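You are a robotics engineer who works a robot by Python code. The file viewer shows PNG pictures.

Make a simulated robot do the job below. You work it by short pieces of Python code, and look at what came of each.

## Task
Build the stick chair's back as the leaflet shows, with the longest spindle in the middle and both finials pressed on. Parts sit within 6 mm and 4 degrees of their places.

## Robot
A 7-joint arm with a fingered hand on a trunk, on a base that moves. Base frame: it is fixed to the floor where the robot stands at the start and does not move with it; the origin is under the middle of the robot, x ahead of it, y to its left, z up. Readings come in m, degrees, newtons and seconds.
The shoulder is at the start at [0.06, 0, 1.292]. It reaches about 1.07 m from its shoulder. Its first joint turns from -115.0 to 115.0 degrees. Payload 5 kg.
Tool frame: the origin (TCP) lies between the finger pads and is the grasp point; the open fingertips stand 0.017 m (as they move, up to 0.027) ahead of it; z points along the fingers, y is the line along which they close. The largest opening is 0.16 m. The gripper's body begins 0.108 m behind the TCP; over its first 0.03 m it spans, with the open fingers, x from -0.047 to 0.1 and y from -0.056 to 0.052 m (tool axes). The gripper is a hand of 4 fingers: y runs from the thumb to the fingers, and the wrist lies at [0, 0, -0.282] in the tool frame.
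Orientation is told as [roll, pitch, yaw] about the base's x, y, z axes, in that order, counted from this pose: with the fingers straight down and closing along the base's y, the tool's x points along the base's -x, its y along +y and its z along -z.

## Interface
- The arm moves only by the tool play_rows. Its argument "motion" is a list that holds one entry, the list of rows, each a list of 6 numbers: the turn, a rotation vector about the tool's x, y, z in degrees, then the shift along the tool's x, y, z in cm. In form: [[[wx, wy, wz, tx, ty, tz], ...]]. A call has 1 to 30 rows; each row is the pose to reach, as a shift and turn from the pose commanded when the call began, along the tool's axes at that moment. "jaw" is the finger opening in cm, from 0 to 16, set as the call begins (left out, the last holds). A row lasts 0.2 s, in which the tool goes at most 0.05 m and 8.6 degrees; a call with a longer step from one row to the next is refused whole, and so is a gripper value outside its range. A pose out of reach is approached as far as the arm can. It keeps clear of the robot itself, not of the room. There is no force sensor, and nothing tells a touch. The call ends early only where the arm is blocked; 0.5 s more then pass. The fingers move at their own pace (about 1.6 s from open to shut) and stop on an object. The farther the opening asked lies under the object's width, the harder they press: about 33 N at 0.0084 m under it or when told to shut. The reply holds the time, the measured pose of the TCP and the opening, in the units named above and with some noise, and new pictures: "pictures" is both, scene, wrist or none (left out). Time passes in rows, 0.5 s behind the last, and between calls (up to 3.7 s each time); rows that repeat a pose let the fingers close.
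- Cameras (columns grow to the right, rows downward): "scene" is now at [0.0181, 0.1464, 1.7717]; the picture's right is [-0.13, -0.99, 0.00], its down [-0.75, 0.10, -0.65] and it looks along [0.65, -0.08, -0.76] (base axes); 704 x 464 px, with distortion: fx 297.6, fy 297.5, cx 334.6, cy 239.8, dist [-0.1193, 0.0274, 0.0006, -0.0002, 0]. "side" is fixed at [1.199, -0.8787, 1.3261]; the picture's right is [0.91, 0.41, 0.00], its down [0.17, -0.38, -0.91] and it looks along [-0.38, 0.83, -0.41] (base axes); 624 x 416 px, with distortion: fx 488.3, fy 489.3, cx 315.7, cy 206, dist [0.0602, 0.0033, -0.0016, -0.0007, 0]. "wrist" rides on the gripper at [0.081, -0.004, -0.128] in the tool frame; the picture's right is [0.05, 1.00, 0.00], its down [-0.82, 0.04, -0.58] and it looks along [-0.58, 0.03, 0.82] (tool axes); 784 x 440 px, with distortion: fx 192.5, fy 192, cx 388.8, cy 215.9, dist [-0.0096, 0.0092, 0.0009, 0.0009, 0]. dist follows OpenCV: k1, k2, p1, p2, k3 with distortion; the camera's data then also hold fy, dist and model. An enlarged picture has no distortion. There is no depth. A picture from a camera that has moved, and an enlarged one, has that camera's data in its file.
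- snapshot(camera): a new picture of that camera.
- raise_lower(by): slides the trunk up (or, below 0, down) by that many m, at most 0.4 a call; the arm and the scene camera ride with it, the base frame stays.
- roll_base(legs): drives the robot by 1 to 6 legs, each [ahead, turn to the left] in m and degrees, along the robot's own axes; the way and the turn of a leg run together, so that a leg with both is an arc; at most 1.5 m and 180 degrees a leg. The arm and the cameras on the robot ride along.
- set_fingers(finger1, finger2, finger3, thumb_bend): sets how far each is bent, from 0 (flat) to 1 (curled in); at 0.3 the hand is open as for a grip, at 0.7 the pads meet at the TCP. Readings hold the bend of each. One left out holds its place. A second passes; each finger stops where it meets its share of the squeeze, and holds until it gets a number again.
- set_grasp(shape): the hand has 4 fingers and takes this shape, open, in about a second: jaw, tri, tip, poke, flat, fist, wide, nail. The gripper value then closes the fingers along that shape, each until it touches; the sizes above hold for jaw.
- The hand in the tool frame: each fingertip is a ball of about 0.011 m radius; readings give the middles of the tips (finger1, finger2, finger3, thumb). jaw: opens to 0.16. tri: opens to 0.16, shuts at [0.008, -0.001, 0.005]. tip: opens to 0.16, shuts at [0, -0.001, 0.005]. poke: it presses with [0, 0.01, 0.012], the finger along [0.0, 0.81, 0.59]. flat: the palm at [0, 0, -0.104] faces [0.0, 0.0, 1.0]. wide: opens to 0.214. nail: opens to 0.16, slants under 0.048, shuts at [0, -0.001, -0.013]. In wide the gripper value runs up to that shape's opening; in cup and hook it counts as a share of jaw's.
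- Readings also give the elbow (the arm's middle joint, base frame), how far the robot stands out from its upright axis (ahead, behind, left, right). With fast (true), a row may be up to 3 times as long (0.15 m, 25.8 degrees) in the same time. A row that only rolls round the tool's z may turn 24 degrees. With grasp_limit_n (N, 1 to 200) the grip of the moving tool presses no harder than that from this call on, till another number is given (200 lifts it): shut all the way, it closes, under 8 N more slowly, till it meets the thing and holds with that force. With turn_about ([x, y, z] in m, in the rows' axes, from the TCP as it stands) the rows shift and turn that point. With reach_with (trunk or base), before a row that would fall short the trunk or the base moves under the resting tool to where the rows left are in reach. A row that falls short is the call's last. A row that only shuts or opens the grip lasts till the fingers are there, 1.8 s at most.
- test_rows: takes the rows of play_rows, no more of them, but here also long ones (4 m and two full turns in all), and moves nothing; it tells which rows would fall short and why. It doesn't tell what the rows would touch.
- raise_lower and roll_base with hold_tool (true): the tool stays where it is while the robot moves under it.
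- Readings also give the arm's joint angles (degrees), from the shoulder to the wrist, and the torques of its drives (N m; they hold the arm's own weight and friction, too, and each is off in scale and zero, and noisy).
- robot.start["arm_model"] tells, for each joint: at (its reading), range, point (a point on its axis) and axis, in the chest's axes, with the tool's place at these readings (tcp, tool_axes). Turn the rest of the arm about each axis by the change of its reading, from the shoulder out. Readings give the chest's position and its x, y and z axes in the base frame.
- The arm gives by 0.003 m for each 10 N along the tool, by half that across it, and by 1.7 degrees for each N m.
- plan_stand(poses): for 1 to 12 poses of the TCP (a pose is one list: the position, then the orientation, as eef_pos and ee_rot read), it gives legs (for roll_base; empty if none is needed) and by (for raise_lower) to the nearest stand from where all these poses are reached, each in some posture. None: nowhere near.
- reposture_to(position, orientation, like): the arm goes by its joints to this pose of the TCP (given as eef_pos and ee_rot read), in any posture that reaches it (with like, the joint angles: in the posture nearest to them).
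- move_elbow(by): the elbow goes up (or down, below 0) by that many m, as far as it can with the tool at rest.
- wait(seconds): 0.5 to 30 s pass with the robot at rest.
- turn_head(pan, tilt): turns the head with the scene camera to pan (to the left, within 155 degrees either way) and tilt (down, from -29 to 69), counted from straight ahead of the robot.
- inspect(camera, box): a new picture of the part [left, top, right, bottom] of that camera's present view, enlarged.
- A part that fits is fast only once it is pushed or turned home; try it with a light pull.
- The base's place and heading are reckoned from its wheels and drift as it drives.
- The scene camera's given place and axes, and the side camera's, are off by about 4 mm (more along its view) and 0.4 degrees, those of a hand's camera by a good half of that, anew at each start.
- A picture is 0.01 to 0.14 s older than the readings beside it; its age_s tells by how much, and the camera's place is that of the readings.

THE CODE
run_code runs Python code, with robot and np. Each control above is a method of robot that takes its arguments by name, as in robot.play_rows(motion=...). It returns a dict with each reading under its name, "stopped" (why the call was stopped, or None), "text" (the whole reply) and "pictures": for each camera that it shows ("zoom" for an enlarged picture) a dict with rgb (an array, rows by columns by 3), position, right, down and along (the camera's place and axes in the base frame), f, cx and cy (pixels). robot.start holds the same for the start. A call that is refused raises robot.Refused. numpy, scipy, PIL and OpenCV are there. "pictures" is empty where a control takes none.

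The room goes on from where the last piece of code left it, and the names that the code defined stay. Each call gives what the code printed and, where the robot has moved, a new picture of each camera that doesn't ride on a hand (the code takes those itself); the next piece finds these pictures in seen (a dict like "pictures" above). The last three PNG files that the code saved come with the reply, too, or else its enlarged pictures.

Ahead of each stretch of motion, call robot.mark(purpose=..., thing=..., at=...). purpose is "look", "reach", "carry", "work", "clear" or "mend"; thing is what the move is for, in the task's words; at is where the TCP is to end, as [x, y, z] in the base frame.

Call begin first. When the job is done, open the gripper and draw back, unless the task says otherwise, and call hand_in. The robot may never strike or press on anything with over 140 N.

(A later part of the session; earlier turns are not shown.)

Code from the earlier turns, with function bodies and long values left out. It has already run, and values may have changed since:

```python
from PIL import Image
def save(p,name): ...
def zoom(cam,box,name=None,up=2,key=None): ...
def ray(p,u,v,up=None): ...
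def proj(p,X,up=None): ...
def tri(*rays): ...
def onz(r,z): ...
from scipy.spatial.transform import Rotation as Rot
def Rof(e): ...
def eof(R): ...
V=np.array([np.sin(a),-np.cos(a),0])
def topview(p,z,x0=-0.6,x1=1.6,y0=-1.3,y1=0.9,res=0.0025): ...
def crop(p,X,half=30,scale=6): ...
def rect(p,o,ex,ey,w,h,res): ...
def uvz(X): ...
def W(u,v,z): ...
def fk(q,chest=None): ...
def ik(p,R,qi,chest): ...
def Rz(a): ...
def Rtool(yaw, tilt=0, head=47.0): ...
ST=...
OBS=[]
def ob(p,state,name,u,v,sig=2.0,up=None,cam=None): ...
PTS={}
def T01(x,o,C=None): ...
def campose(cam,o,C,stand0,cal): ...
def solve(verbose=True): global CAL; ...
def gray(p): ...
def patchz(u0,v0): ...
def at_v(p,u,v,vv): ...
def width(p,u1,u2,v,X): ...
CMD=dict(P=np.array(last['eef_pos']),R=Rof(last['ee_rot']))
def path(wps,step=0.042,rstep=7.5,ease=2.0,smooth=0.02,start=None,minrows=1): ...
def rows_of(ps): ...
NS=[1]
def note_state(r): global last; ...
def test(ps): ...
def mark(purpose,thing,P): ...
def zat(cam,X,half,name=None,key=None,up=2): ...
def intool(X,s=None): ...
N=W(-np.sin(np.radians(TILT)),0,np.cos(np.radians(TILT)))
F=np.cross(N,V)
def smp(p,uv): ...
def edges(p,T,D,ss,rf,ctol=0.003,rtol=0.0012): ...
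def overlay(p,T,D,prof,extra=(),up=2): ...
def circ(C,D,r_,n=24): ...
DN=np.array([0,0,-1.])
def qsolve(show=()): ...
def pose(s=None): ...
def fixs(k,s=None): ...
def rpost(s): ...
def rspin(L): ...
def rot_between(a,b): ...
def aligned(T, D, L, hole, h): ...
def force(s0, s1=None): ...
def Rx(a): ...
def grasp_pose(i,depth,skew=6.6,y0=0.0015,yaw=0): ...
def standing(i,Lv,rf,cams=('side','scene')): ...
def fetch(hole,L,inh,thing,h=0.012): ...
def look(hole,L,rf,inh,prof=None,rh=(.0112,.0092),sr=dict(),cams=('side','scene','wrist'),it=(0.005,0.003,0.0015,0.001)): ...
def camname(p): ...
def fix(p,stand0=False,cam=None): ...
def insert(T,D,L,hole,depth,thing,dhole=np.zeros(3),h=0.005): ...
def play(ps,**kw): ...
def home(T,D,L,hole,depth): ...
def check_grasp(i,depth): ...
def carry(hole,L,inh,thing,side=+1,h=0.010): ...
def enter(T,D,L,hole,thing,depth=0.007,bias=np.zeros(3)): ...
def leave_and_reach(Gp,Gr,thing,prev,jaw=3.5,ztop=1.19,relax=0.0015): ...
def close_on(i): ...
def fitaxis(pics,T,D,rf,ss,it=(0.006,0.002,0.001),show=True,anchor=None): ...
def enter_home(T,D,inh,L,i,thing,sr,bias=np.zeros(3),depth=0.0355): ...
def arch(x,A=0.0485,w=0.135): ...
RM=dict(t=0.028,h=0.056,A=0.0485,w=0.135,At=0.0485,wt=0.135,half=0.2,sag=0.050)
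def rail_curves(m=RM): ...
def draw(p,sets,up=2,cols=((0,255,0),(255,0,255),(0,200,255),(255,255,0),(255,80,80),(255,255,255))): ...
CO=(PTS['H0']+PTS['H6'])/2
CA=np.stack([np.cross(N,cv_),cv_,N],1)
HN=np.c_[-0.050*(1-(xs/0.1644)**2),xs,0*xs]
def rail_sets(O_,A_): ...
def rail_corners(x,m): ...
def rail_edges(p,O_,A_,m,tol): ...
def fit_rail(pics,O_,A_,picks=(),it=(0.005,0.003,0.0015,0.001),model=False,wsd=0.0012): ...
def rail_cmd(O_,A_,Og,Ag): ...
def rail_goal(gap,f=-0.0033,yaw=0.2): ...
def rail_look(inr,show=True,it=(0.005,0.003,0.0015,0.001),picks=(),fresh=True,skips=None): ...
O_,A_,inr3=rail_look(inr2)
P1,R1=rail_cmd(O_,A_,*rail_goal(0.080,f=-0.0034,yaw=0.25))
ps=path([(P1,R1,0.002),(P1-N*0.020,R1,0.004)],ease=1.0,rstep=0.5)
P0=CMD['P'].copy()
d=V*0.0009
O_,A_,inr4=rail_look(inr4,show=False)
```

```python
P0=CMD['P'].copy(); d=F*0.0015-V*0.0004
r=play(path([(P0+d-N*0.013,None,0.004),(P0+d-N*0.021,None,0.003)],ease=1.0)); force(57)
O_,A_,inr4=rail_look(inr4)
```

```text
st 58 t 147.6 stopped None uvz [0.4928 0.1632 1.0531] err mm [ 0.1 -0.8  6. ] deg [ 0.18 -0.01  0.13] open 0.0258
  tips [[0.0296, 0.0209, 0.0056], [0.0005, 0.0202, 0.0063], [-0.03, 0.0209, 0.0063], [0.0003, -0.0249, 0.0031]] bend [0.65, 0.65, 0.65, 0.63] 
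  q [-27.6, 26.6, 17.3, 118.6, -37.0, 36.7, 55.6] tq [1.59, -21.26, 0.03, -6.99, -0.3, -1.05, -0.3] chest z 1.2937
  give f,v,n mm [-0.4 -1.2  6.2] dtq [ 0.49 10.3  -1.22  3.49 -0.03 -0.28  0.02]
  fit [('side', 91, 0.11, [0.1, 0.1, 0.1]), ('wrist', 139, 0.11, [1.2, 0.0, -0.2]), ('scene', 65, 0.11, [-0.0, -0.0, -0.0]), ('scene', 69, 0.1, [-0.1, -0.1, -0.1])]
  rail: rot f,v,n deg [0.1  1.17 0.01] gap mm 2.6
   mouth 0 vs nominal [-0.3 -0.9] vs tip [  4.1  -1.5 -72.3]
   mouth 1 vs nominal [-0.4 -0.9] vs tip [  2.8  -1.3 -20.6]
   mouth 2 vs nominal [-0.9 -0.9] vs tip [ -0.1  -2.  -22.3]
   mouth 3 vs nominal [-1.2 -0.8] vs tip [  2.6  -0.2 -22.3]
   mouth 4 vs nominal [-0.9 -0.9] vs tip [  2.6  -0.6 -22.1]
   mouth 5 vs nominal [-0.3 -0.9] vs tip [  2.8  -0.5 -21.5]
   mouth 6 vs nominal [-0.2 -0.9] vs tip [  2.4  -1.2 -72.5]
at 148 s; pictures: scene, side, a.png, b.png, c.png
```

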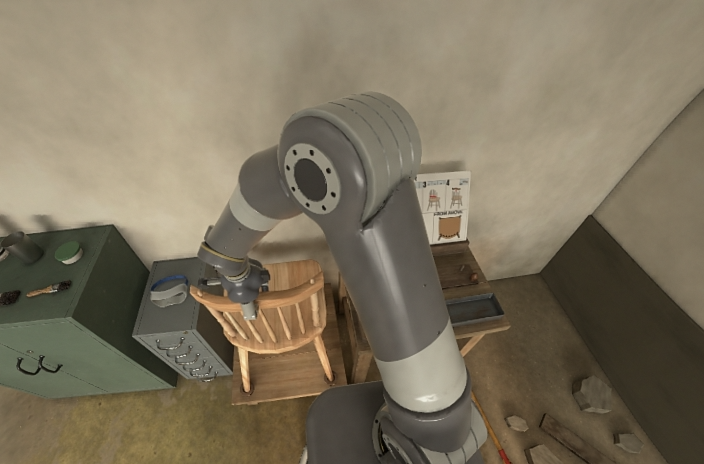

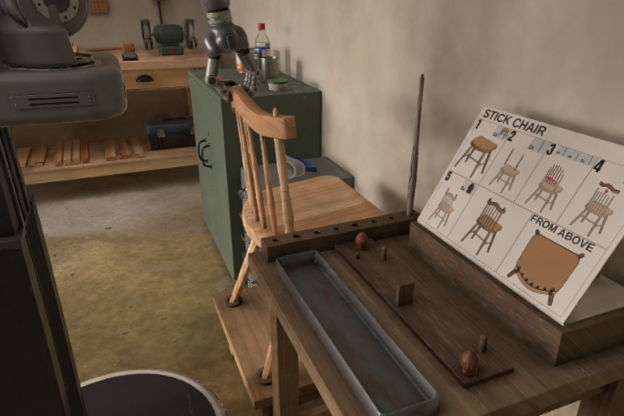

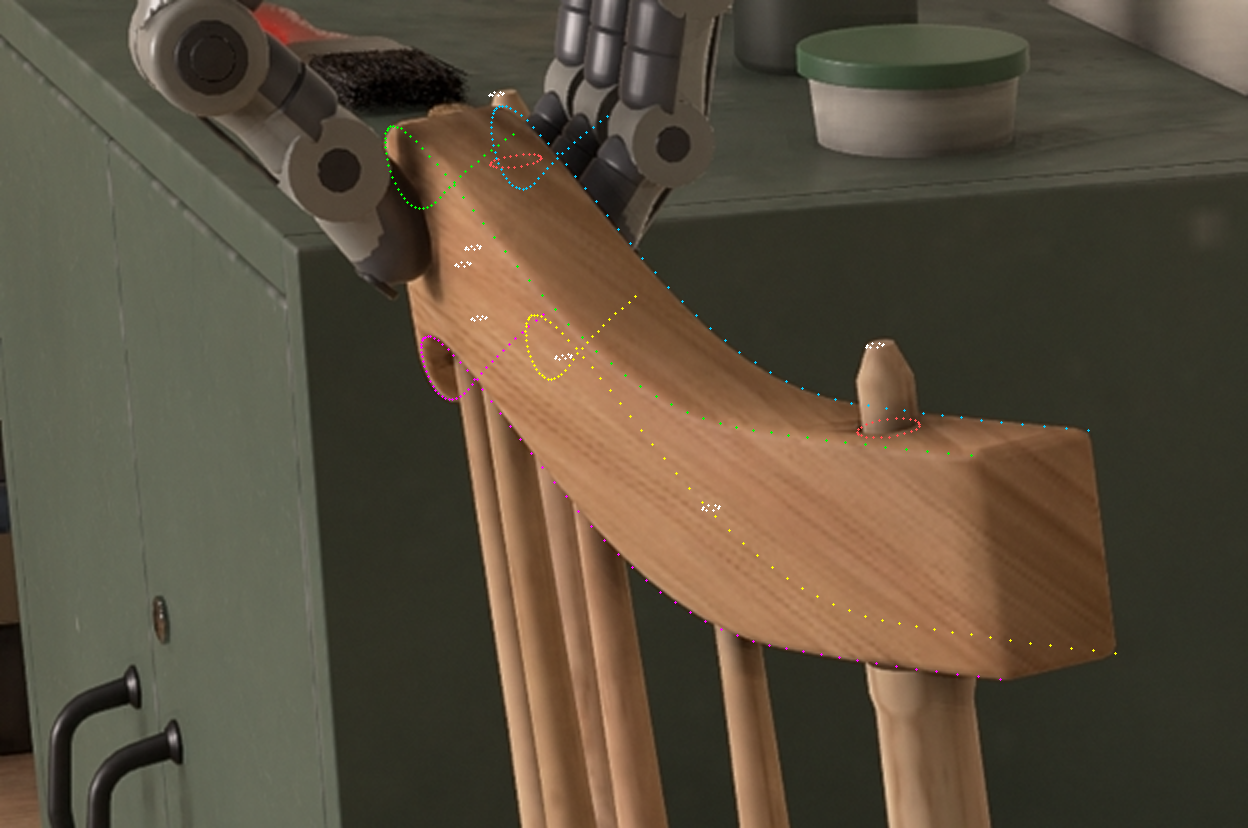

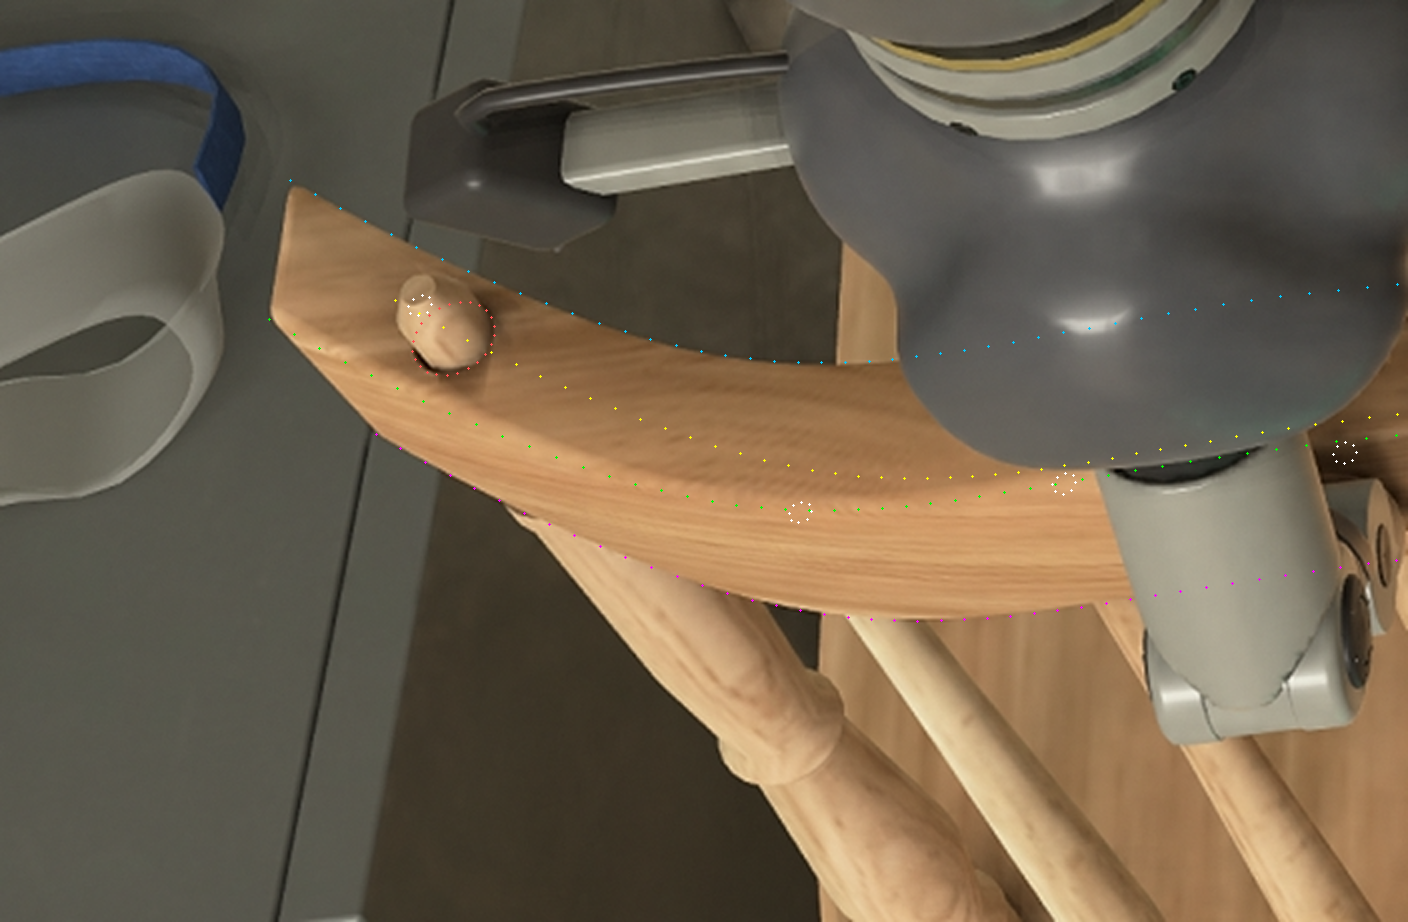

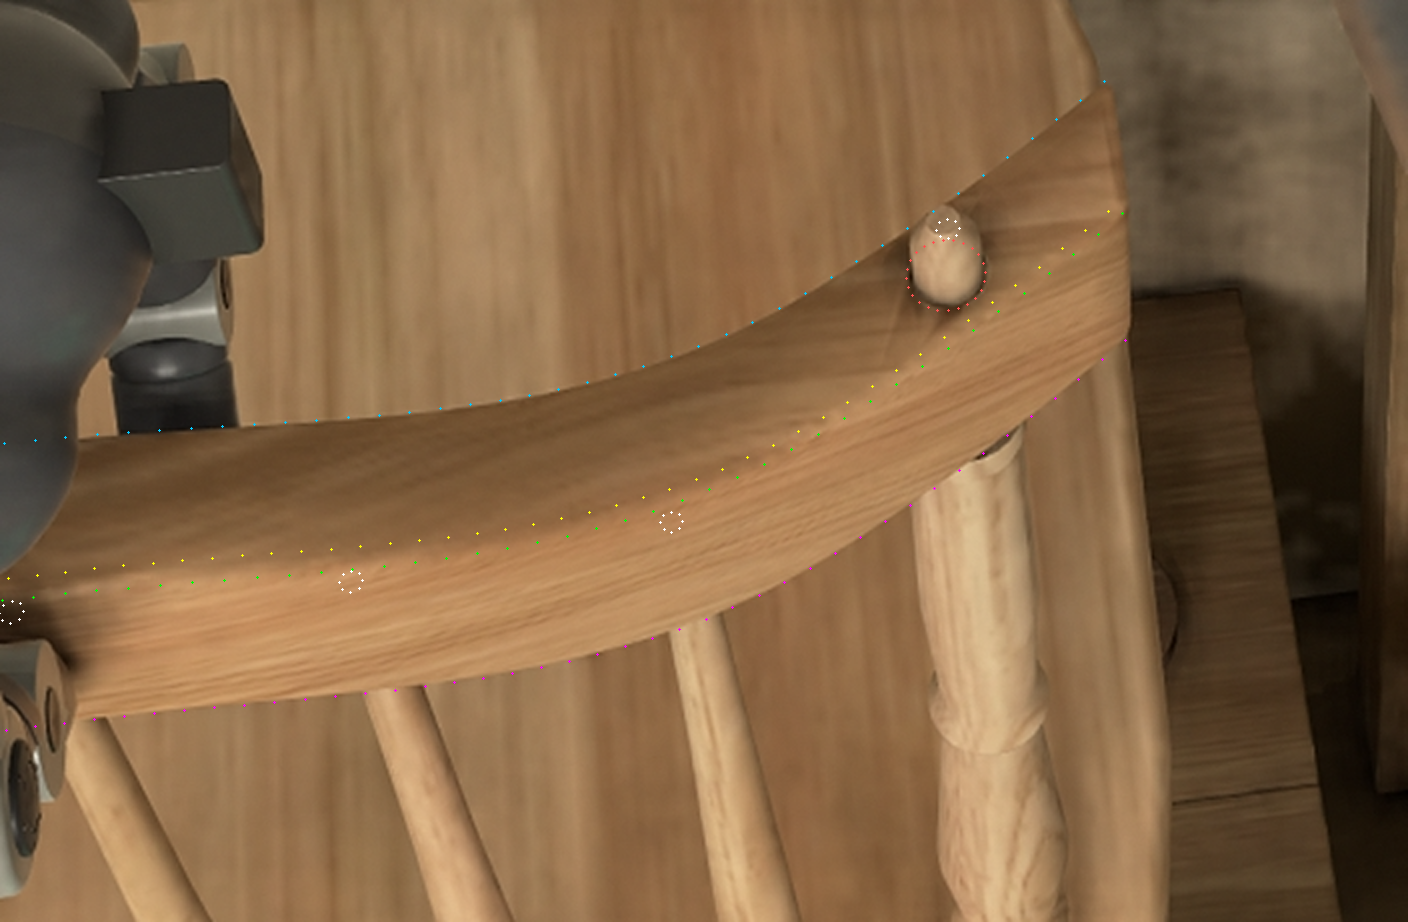

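```python
for i,uv in ((6,(852,686)),(0,(470,374))):
    X=at_v(fix('s51t'),*uv,PTS['H%d'%i]@V); X=W(*X); print('shoulder',i,((X-CO)@CA-HN[i])*1000)
zat('side',PTS['H6']+N*0.30,20,'a.png'); zat('scene',PTS['H6']+N*0.30,14,'b.png'); zat('scene',PTS['H0']+N*0.30,14,'c.png')
```

```text
shoulder 6 [ -1.7105  -0.1211 298.1003]
shoulder 0 [ -1.7547   0.1074 298.3159]
at 148 s; pictures: a.png, b.png, c.png
```

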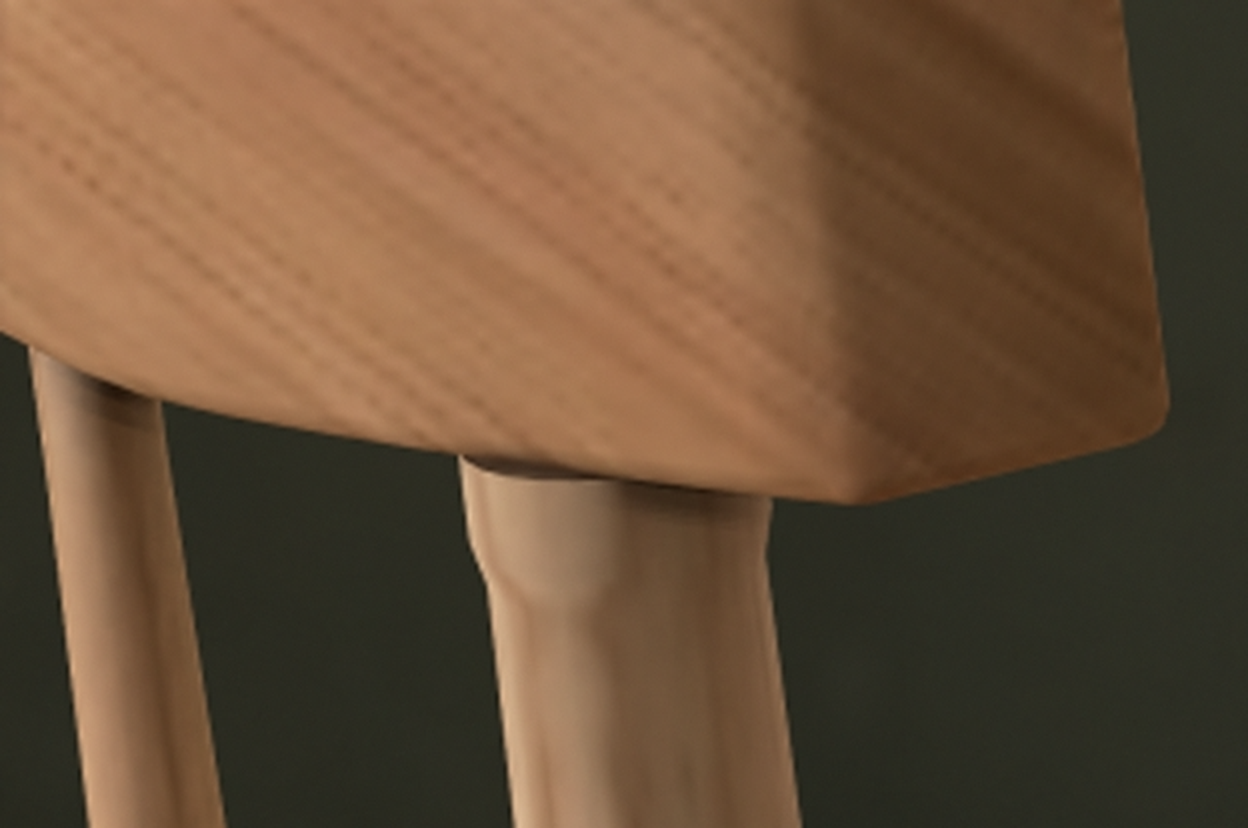

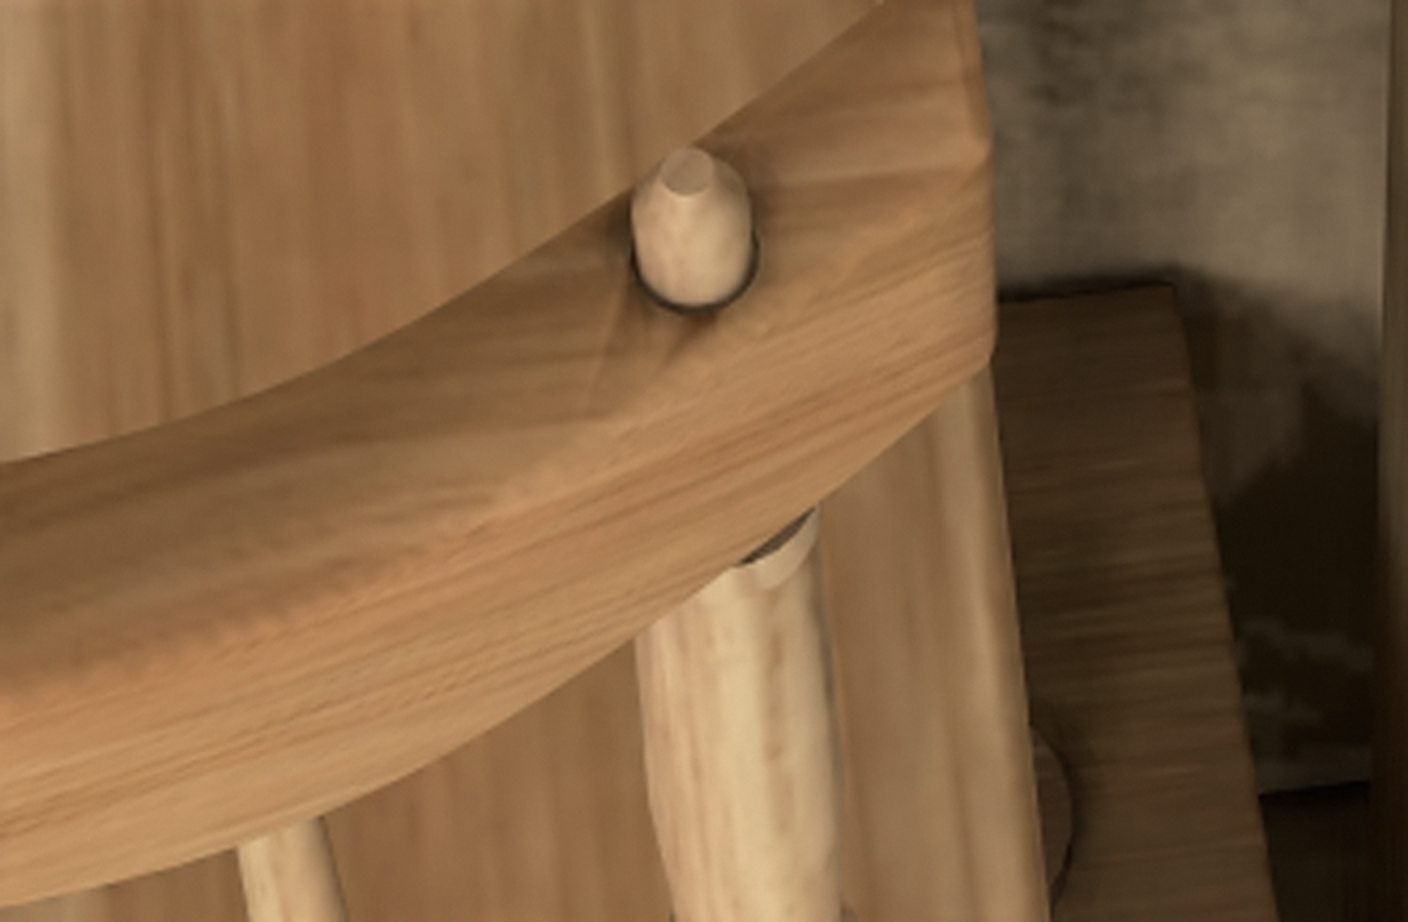

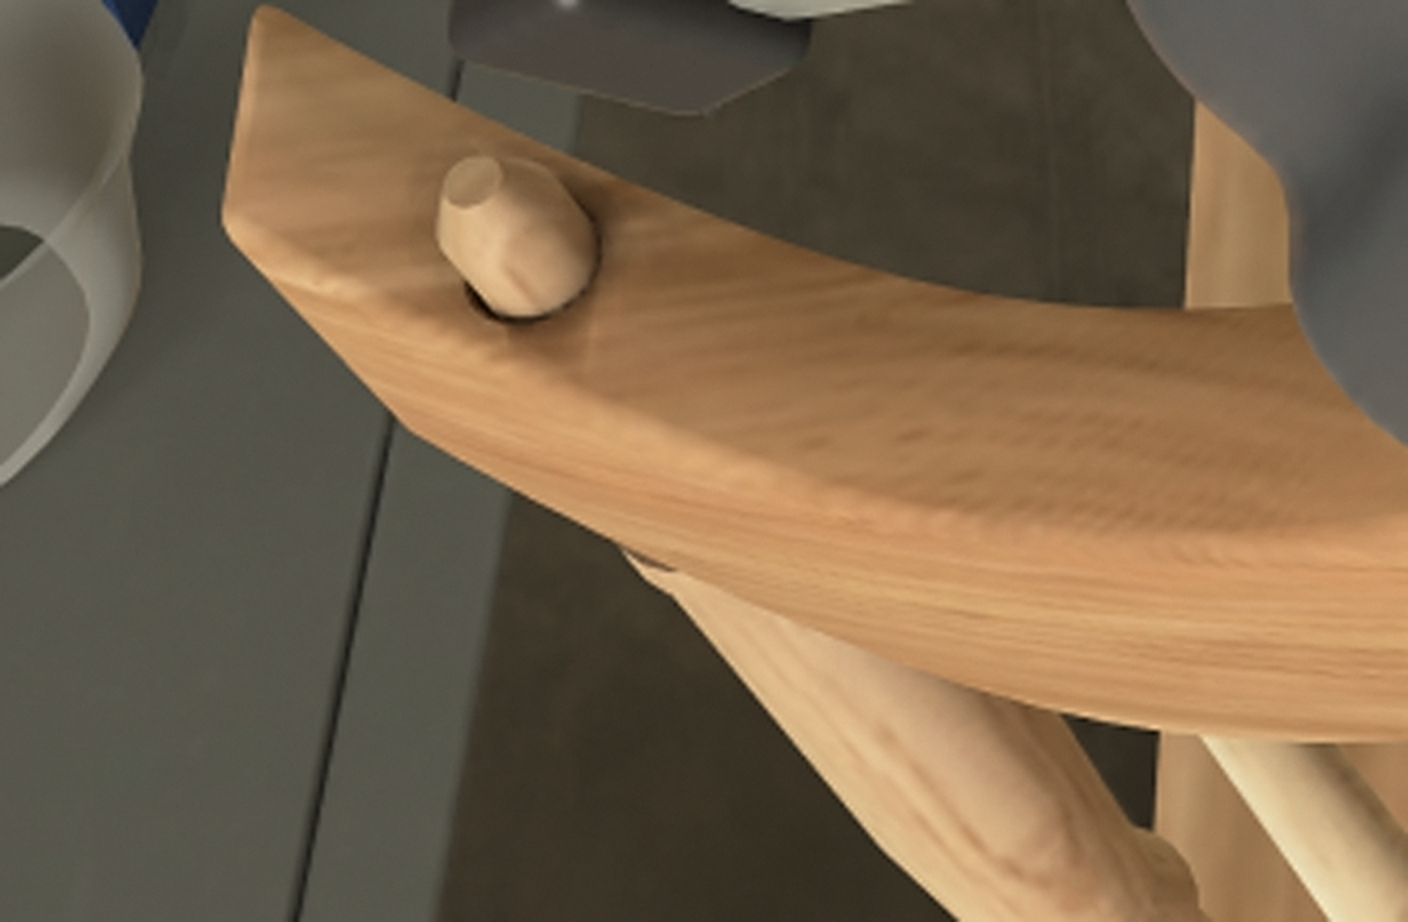

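```python
P0=CMD['P'].copy(); dR=Rot.from_rotvec(V*np.radians(-2.5)).as_matrix(); piv=O_+A_@np.array([-0.05,0,0.02])
Pn=piv+dR@(P0-piv); Rn=dR@CMD['R']
r=play([(P0+(Pn-P0)*t-N*dn,Rot.from_rotvec(V*np.radians(-2.5*t)).as_matrix()@CMD['R']) for t,dn in ((0.4,0.0),(0.8,0.001),(1,0.003),(1,0.005),(1,0.005))]); force(57)
O_,A_,inr4=rail_look(inr4,show=False,it=(0.003,0.002,0.0015,0.001))
zat('side',PTS['H6']+N*0.30,20,'a.png',up=1)
```

```text
st 59 t 148.7 stopped None uvz [0.4937 0.1621 1.0521] err mm [ 0.4 -1.8 10. ] deg [-0.01  0.49  0.23] open 0.0272
  tips [[0.0303, 0.0195, 0.0047], [-0.0002, 0.0201, 0.0056], [-0.03, 0.0209, 0.0063], [0.0004, -0.0258, 0.0029]] bend [0.66, 0.66, 0.65, 0.62] 
  q [-25.6, 27.8, 18.8, 116.8, -35.3, 39.2, 51.7] tq [1.93, -15.64, -0.6, -3.81, -0.33, -1.03, -0.31] chest z 1.2943
  give f,v,n mm [ 0.4 -2.2 10.2] dtq [ 0.83 15.92 -1.85  6.67 -0.06 -0.26  0.01]
  fit [('side', 92, 0.12, [0.0, 0.0, 0.1]), ('wrist', 128, 0.11, [1.3, 0.3, -1.2]), ('scene', 67, 0.09, [0.0, 0.0, 0.0]), ('scene', 69, 0.08, [-0.0, -0.1, -0.0])]
  rail: rot f,v,n deg [ 0.04  1.29 -0.03] gap mm 2.6
   mouth 0 vs nominal [-0.5 -1.2] vs tip [  3.9  -1.7 -72.5]
   mouth 1 vs nominal [-0.6 -1.2] vs tip [  2.6  -1.6 -20.8]
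   mouth 2 vs nominal [-1.3 -1.2] vs tip [ -0.4  -2.3 -22.4]
   mouth 3 vs nominal [-1.7 -1.2] vs tip [  2.2  -0.5 -22.4]
   mouth 4 vs nominal [-1.3 -1.2] vs tip [  2.2  -0.9 -22.1]
   mouth 5 vs nominal [-0.7 -1.2] vs tip [  2.4  -0.7 -21.4]
   mouth 6 vs nominal [-0.7 -1.2] vs tip [  1.9  -1.4 -72.3]
at 149 s; pictures: scene, side, a.png
```

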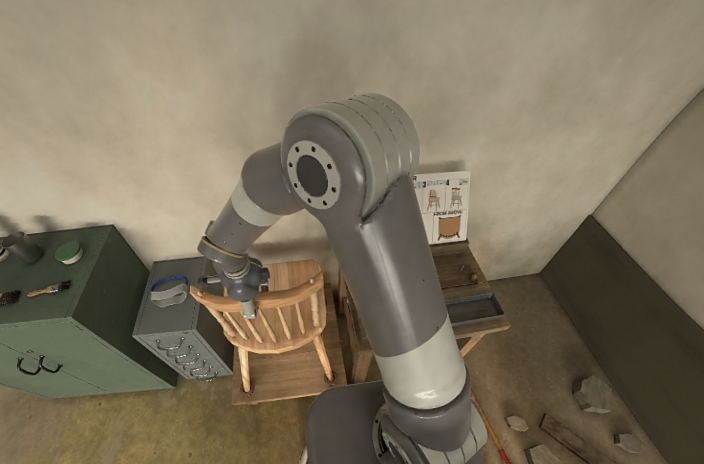

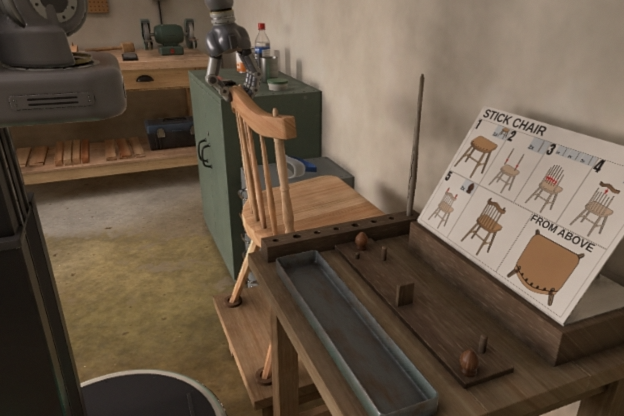

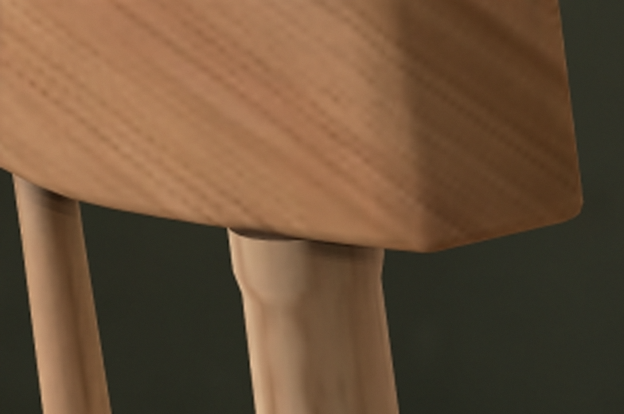

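```python
def t2(*a): X,e=tri(*[ray(fixs(k,s),u,v) for k,s,u,v in a]); return uvz(X),e
print('block top corner',t2(('c53',53,247,345),('s49f',49,1048,6)),'bottom',t2(('c53',53,228,497),('s49f',49,1018,352)))
print('block top corner far',t2(('c49r',49,1177,116),('s_rail',0,1182,516)))
print('rack edge',uvz(onz(ray(fix('s49f'),10,165),0.7805)),uvz(onz(ray(fix('s49f'),900,8),0.7805)))
sF_=fix('s49f')
for name,v,u1,u2 in (('bulb',250,285,458),('base',358,293,443),('peg',470,273,344)): print(name,width(sF_,u1,u2,v,PTS['FB']-[0,0,.02] if name!='peg' else PTS['PEG']),at_v(sF_,(u1+u2)/2,v,PTS['FB']@V if name!='peg' else PTS['PEG']@V))
FPROF=[(0,.0028),(.005,.0075),(.010,.0112),(.015,.0137),(.020,.0147),(.025,.0137),(.030,.0112),(.0335,.0095),(.036,.0125),(.043,.0125)]
def fin_sets(T,D): return [np.vstack([circ(T+D*s,D,r_,32) for s,r_ in FPROF[j::2]]) for j in (0,1)]
zat('side',PTS['FB']-[0,0,.02],22,key='sFB'); zat('side',PTS['FA']-[0,0,.02],30,key='sFA'); zat('scene',PTS['FB']-[0,0,.02],14,key='cFB')
Image.fromarray(draw(fix('sFB'),fin_sets(PTS['FB'],DN))).save('a.png');Image.fromarray(draw(fix('sFA'),fin_sets(PTS['FA'],DN))).save('b.png');Image.fromarray(draw(fix('cFB'),fin_sets(PTS['FB'],DN))).save('c.png')
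```

```text
block top corner (array([0.7891, 0.5879, 0.8111]), [0.5, 0.5]) bottom (array([0.7881, 0.5892, 0.7436]), [0.2, 0.2])
block top corner far (array([0.7916, 1.0248, 0.8117]), [0.6, 0.6])
rack edge [0.6231 0.5219 0.7805] [0.7993 0.5266 0.7805]
bulb 0.029442260760600702 [0.671  0.5658 0.776 ]
base 0.025500516099453408 [0.6713 0.5658 0.7548]
peg 0.011695602026187368 [0.6411 0.6024 0.7589]
at 149 s; pictures: a.png, b.png, c.png
```

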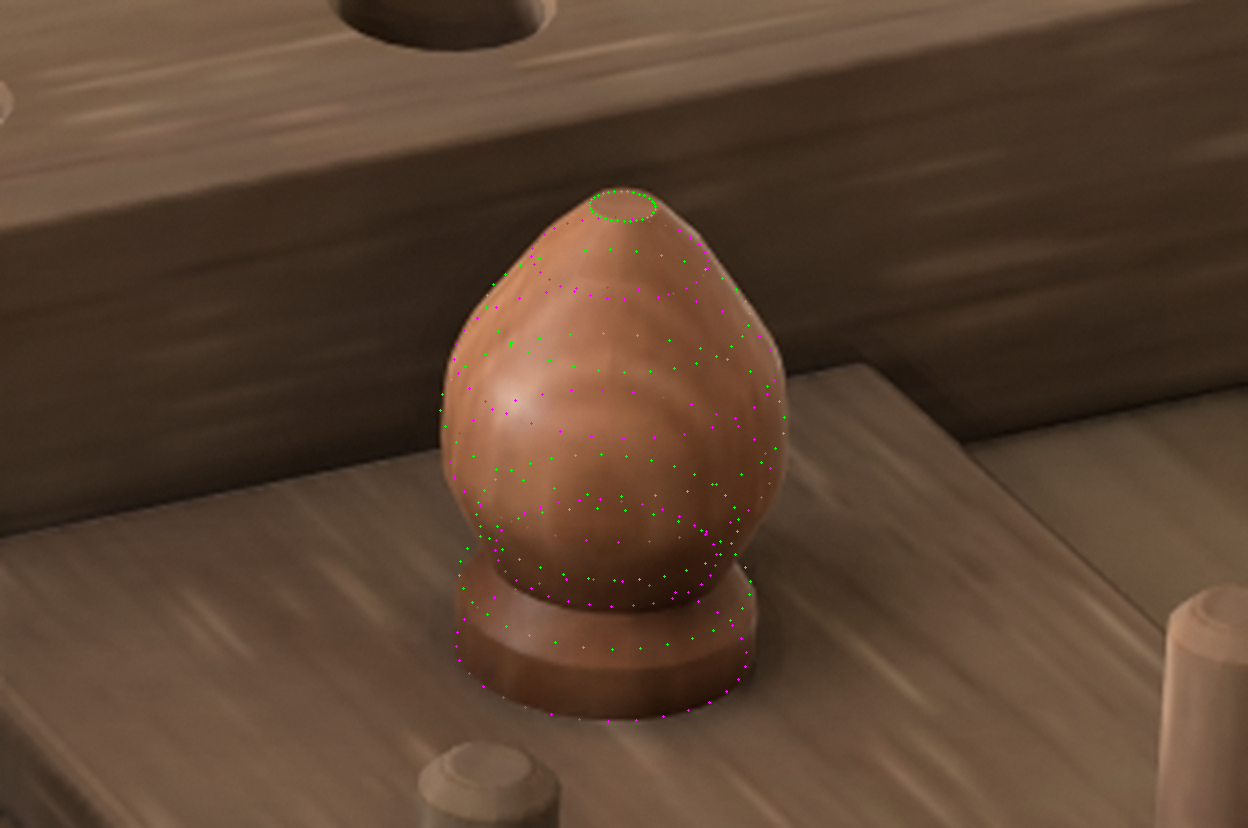

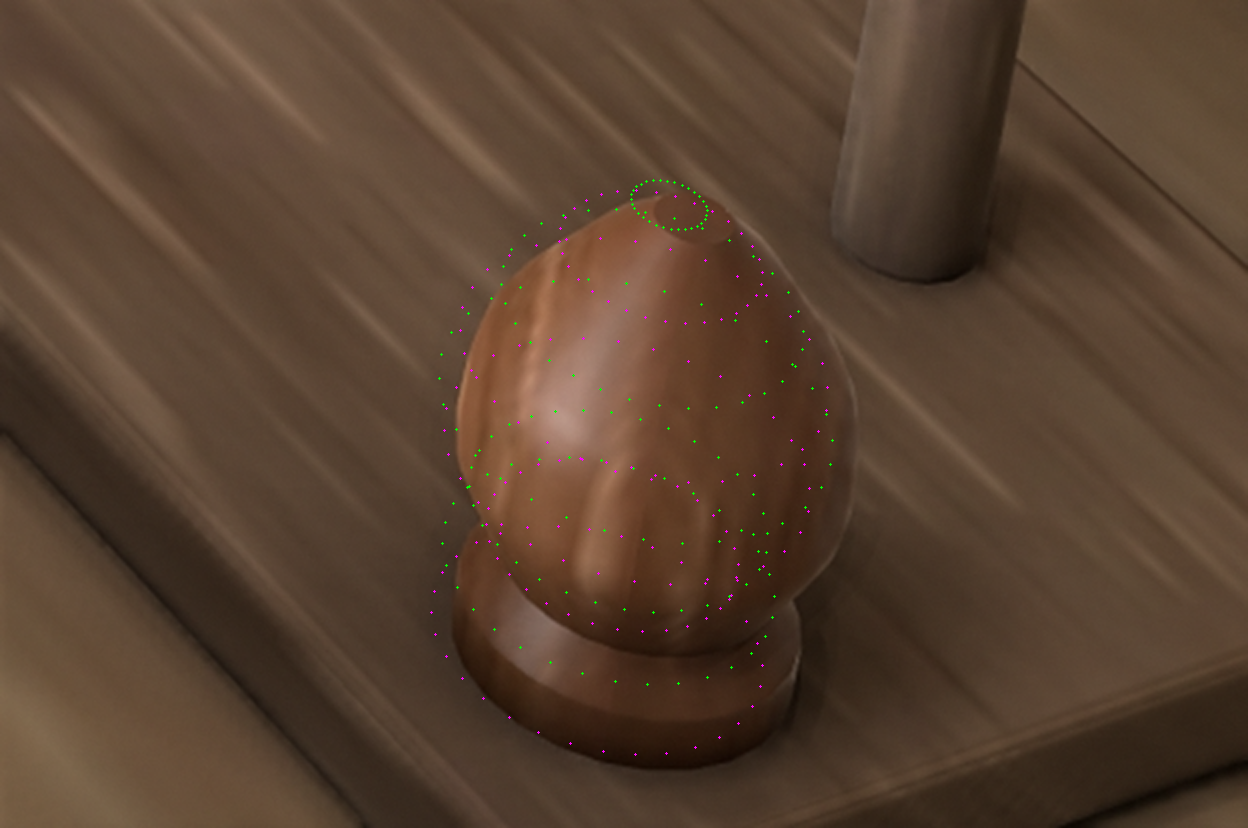

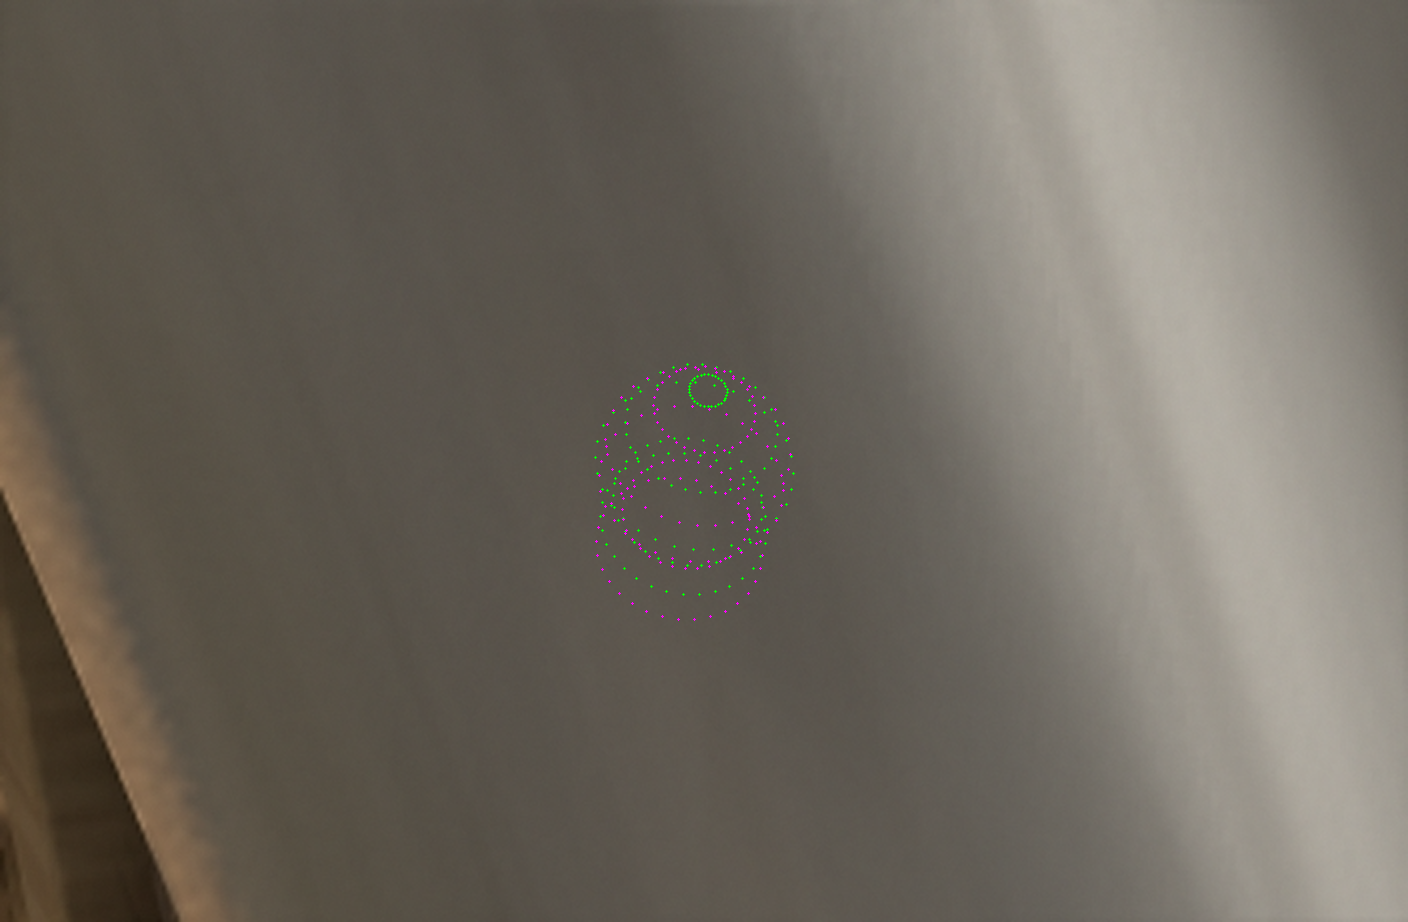

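```python
OBS[:]=[b for b in OBS if not(b['name']=='FA' and b['cam']!='scene') and not(b['name']=='FB' and b['st']==1)]
ob('sFA',59,'FA',694,218);ob('sFB',59,'FB',623,205); qsolve(['FA','FB'])
def Ry(a): return Rot.from_euler('y',a,degrees=True).as_matrix()
def fin_grasp(top,yaw,lean=0,skew=3.2,s=0.0195):
    R=Rtool(yaw)@Ry(lean)@Rx(-skew); X=top-[0,0,s]
    return X-R@np.array([0,-0.0005,0.0048]),R
Gp,Gr=fin_grasp(PTS['FA'],-90,-11); print(uvz(Gp),uvz(Gr.T))
P0=CMD['P']+N*0.009; R0_=CMD['R'].copy()
ps=path([(P0+N*0.085,R0_,0.03),(W(0.54,0.42,1.135),Gr,0.044),(Gp+W(-0.02,-0.07,0.15),Gr,0.046),(Gp+[0,0,.06],Gr,0.03),(Gp,Gr,0.018)],ease=2.2,start=(P0,R0_))
t=test(ps)
```

```text
rms 0.570035035506968 []
FA [0.6429 0.9915 0.7972] [0.9 1.2 1.3]
FB [0.6713 0.5651 0.796 ] [0.7 1.3 1.1]
[0.6431 0.9906 0.7824] [[ 0.     -0.9816 -0.1908]
 [ 0.9984 -0.0107  0.0548]
 [ 0.0558  0.1905 -0.9801]]
30 every row is in reach
fingertips at the last pose, as now bent (base frame): [[1.156, -0.172, 0.774], [1.177, -0.192, 0.78], [1.2, -0.212, 0.784], [1.146, -0.226, 0.779]]
at 149 s; pictures: scene, side
```

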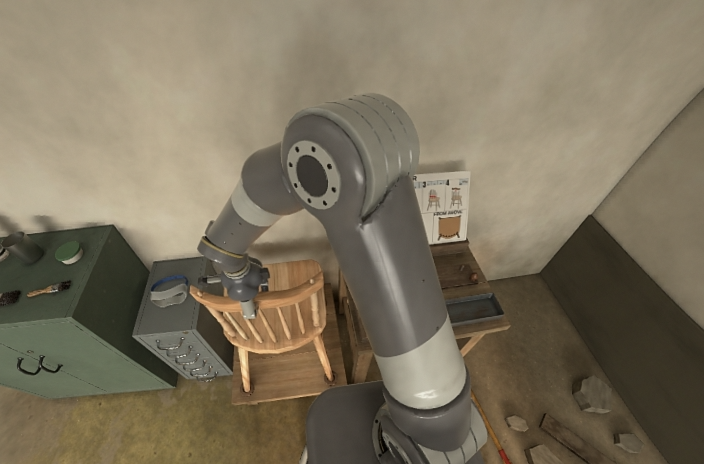

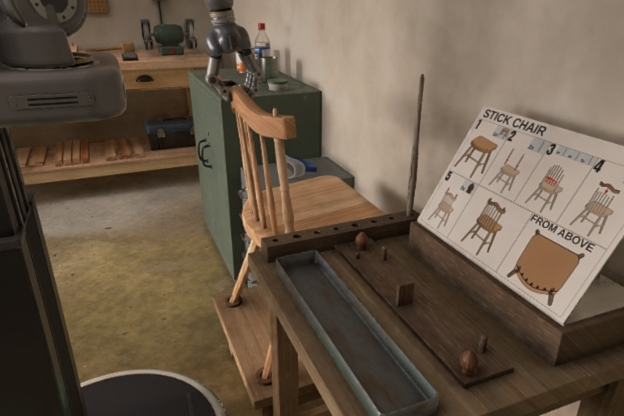

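```python
mark("clear","crest rail",P0+N*0.085)
play([(P0-N*0.004,R0_),(P0,R0_)])
r=robot.set_grasp(shape='tip'); note_state(r)
mark("reach","first finial",Gp)
r=play(ps,jaw=4.6)
k=NS[0]; P_,R_=pose(); tp=P_+ST[k]['tips']@R_.T
zat('side',Gp,55,key='s%d'%k); zoom('wrist',[330,150,450,270],key='w%d'%k)
Image.fromarray(draw(fixs('s%d'%k),fin_sets(PTS['FA'],DN)+[tp])).save('a.png'); Image.fromarray(draw(fixs('w%d'%k),fin_sets(PTS['FA'],DN)+[tp])).save('b.png')
print('bulb in tool',intool(PTS['FA']-[0,0,.0195])*1000)
def rail_free(O_,A_):
    pc=[fix(zat('side',O_-N*0.03-F*0.02,58)),fix(zat('scene',O_-V*0.12-F*.02-N*.02,42)),fix(zat('scene',O_+V*0.12-F*.02-N*.02,42))]; pc[0]['skip']=[(-1,0)]
    O_,A_,m,pc=fit_rail(pc,O_,A_,it=(0.004,0.002,0.0015,0.001))
    print('  rail: rot f,v,n deg',np.degrees(Rot.from_matrix(A_@CA.T).as_rotvec()@CA).round(2),'origin',((O_-CO)@CA*1000).round(1),'gap',round(((O_-CO)@N-RM['h']-0.2982)*1000,1)); return O_,A_
O_,A_=rail_free(O_,A_)
zoom('scene',[185,268,330,330],'c.png',key='c%dt'%k)
```

```text
st 60 t 149.5 stopped None uvz [0.4947 0.1629 1.054 ] err mm [ 2.2 -1.1  3. ] deg [-0.21  0.59  0.03] open 0.027
  tips [[0.0302, 0.0213, 0.0051], [0.0004, 0.0206, 0.006], [-0.03, 0.0209, 0.0063], [0.0004, -0.0258, 0.0029]] bend [0.65, 0.66, 0.65, 0.62] 
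  q [-25.6, 27.3, 18.8, 117.0, -35.2, 39.5, 51.5] tq [1.55, -26.6, 1.17, -8.22, -0.04, -0.39, -0.38] chest z 1.2939
st 61 t 150.4 stopped None uvz [0.4938 0.1631 1.0515] err mm [ 1.3 -0.8  0.5] deg [-0.01  0.09  0.03] open 0.1591
  tips [[0.0301, 0.1137, -0.0067], [0.0002, 0.0868, 0.0077], [-0.0303, 0.1163, -0.0068], [-0.0009, -0.087, 0.0064]] bend [0.11, 0.32, 0.09, 0.31] 
  q [-25.2, 27.8, 19.0, 116.9, -34.9, 39.4, 51.1] tq [1.92, -28.38, 1.58, -9.37, -0.07, -0.33, -0.39] chest z 1.2942
st 62 t 156.7 stopped None uvz [0.642  0.9915 0.7834] err mm [-1.1  1.   1. ] deg [-0.   -0.1   0.08] open 0.0461
  tips [[0.0301, 0.1226, -0.0134], [-0.0001, 0.0327, 0.0063], [-0.0297, 0.1237, -0.015], [-0.0001, -0.0358, 0.0042]] bend [0.02, 0.59, 0.02, 0.58] 
  q [43.9, 83.8, 7.3, 49.2, -32.6, 45.1, -41.2] tq [1.24, -49.68, 0.49, -10.78, -0.03, -0.7, -0.31] chest z 1.2939
bulb in tool [1.1378 0.5586 5.6606]
  fit [('side', 92, 0.15, [0.0, 0.0, 0.0]), ('scene', 98, 0.02, [-0.0, -0.1, -0.0]), ('scene', 91, 0.02, [0.0, 0.0, 0.0])]
  rail: rot f,v,n deg [-0.21  1.51  0.02] origin [ -4.6  -0.3 352.1] gap 1.1
at 157 s; pictures: scene, side, a.png, b.png, c.png
```

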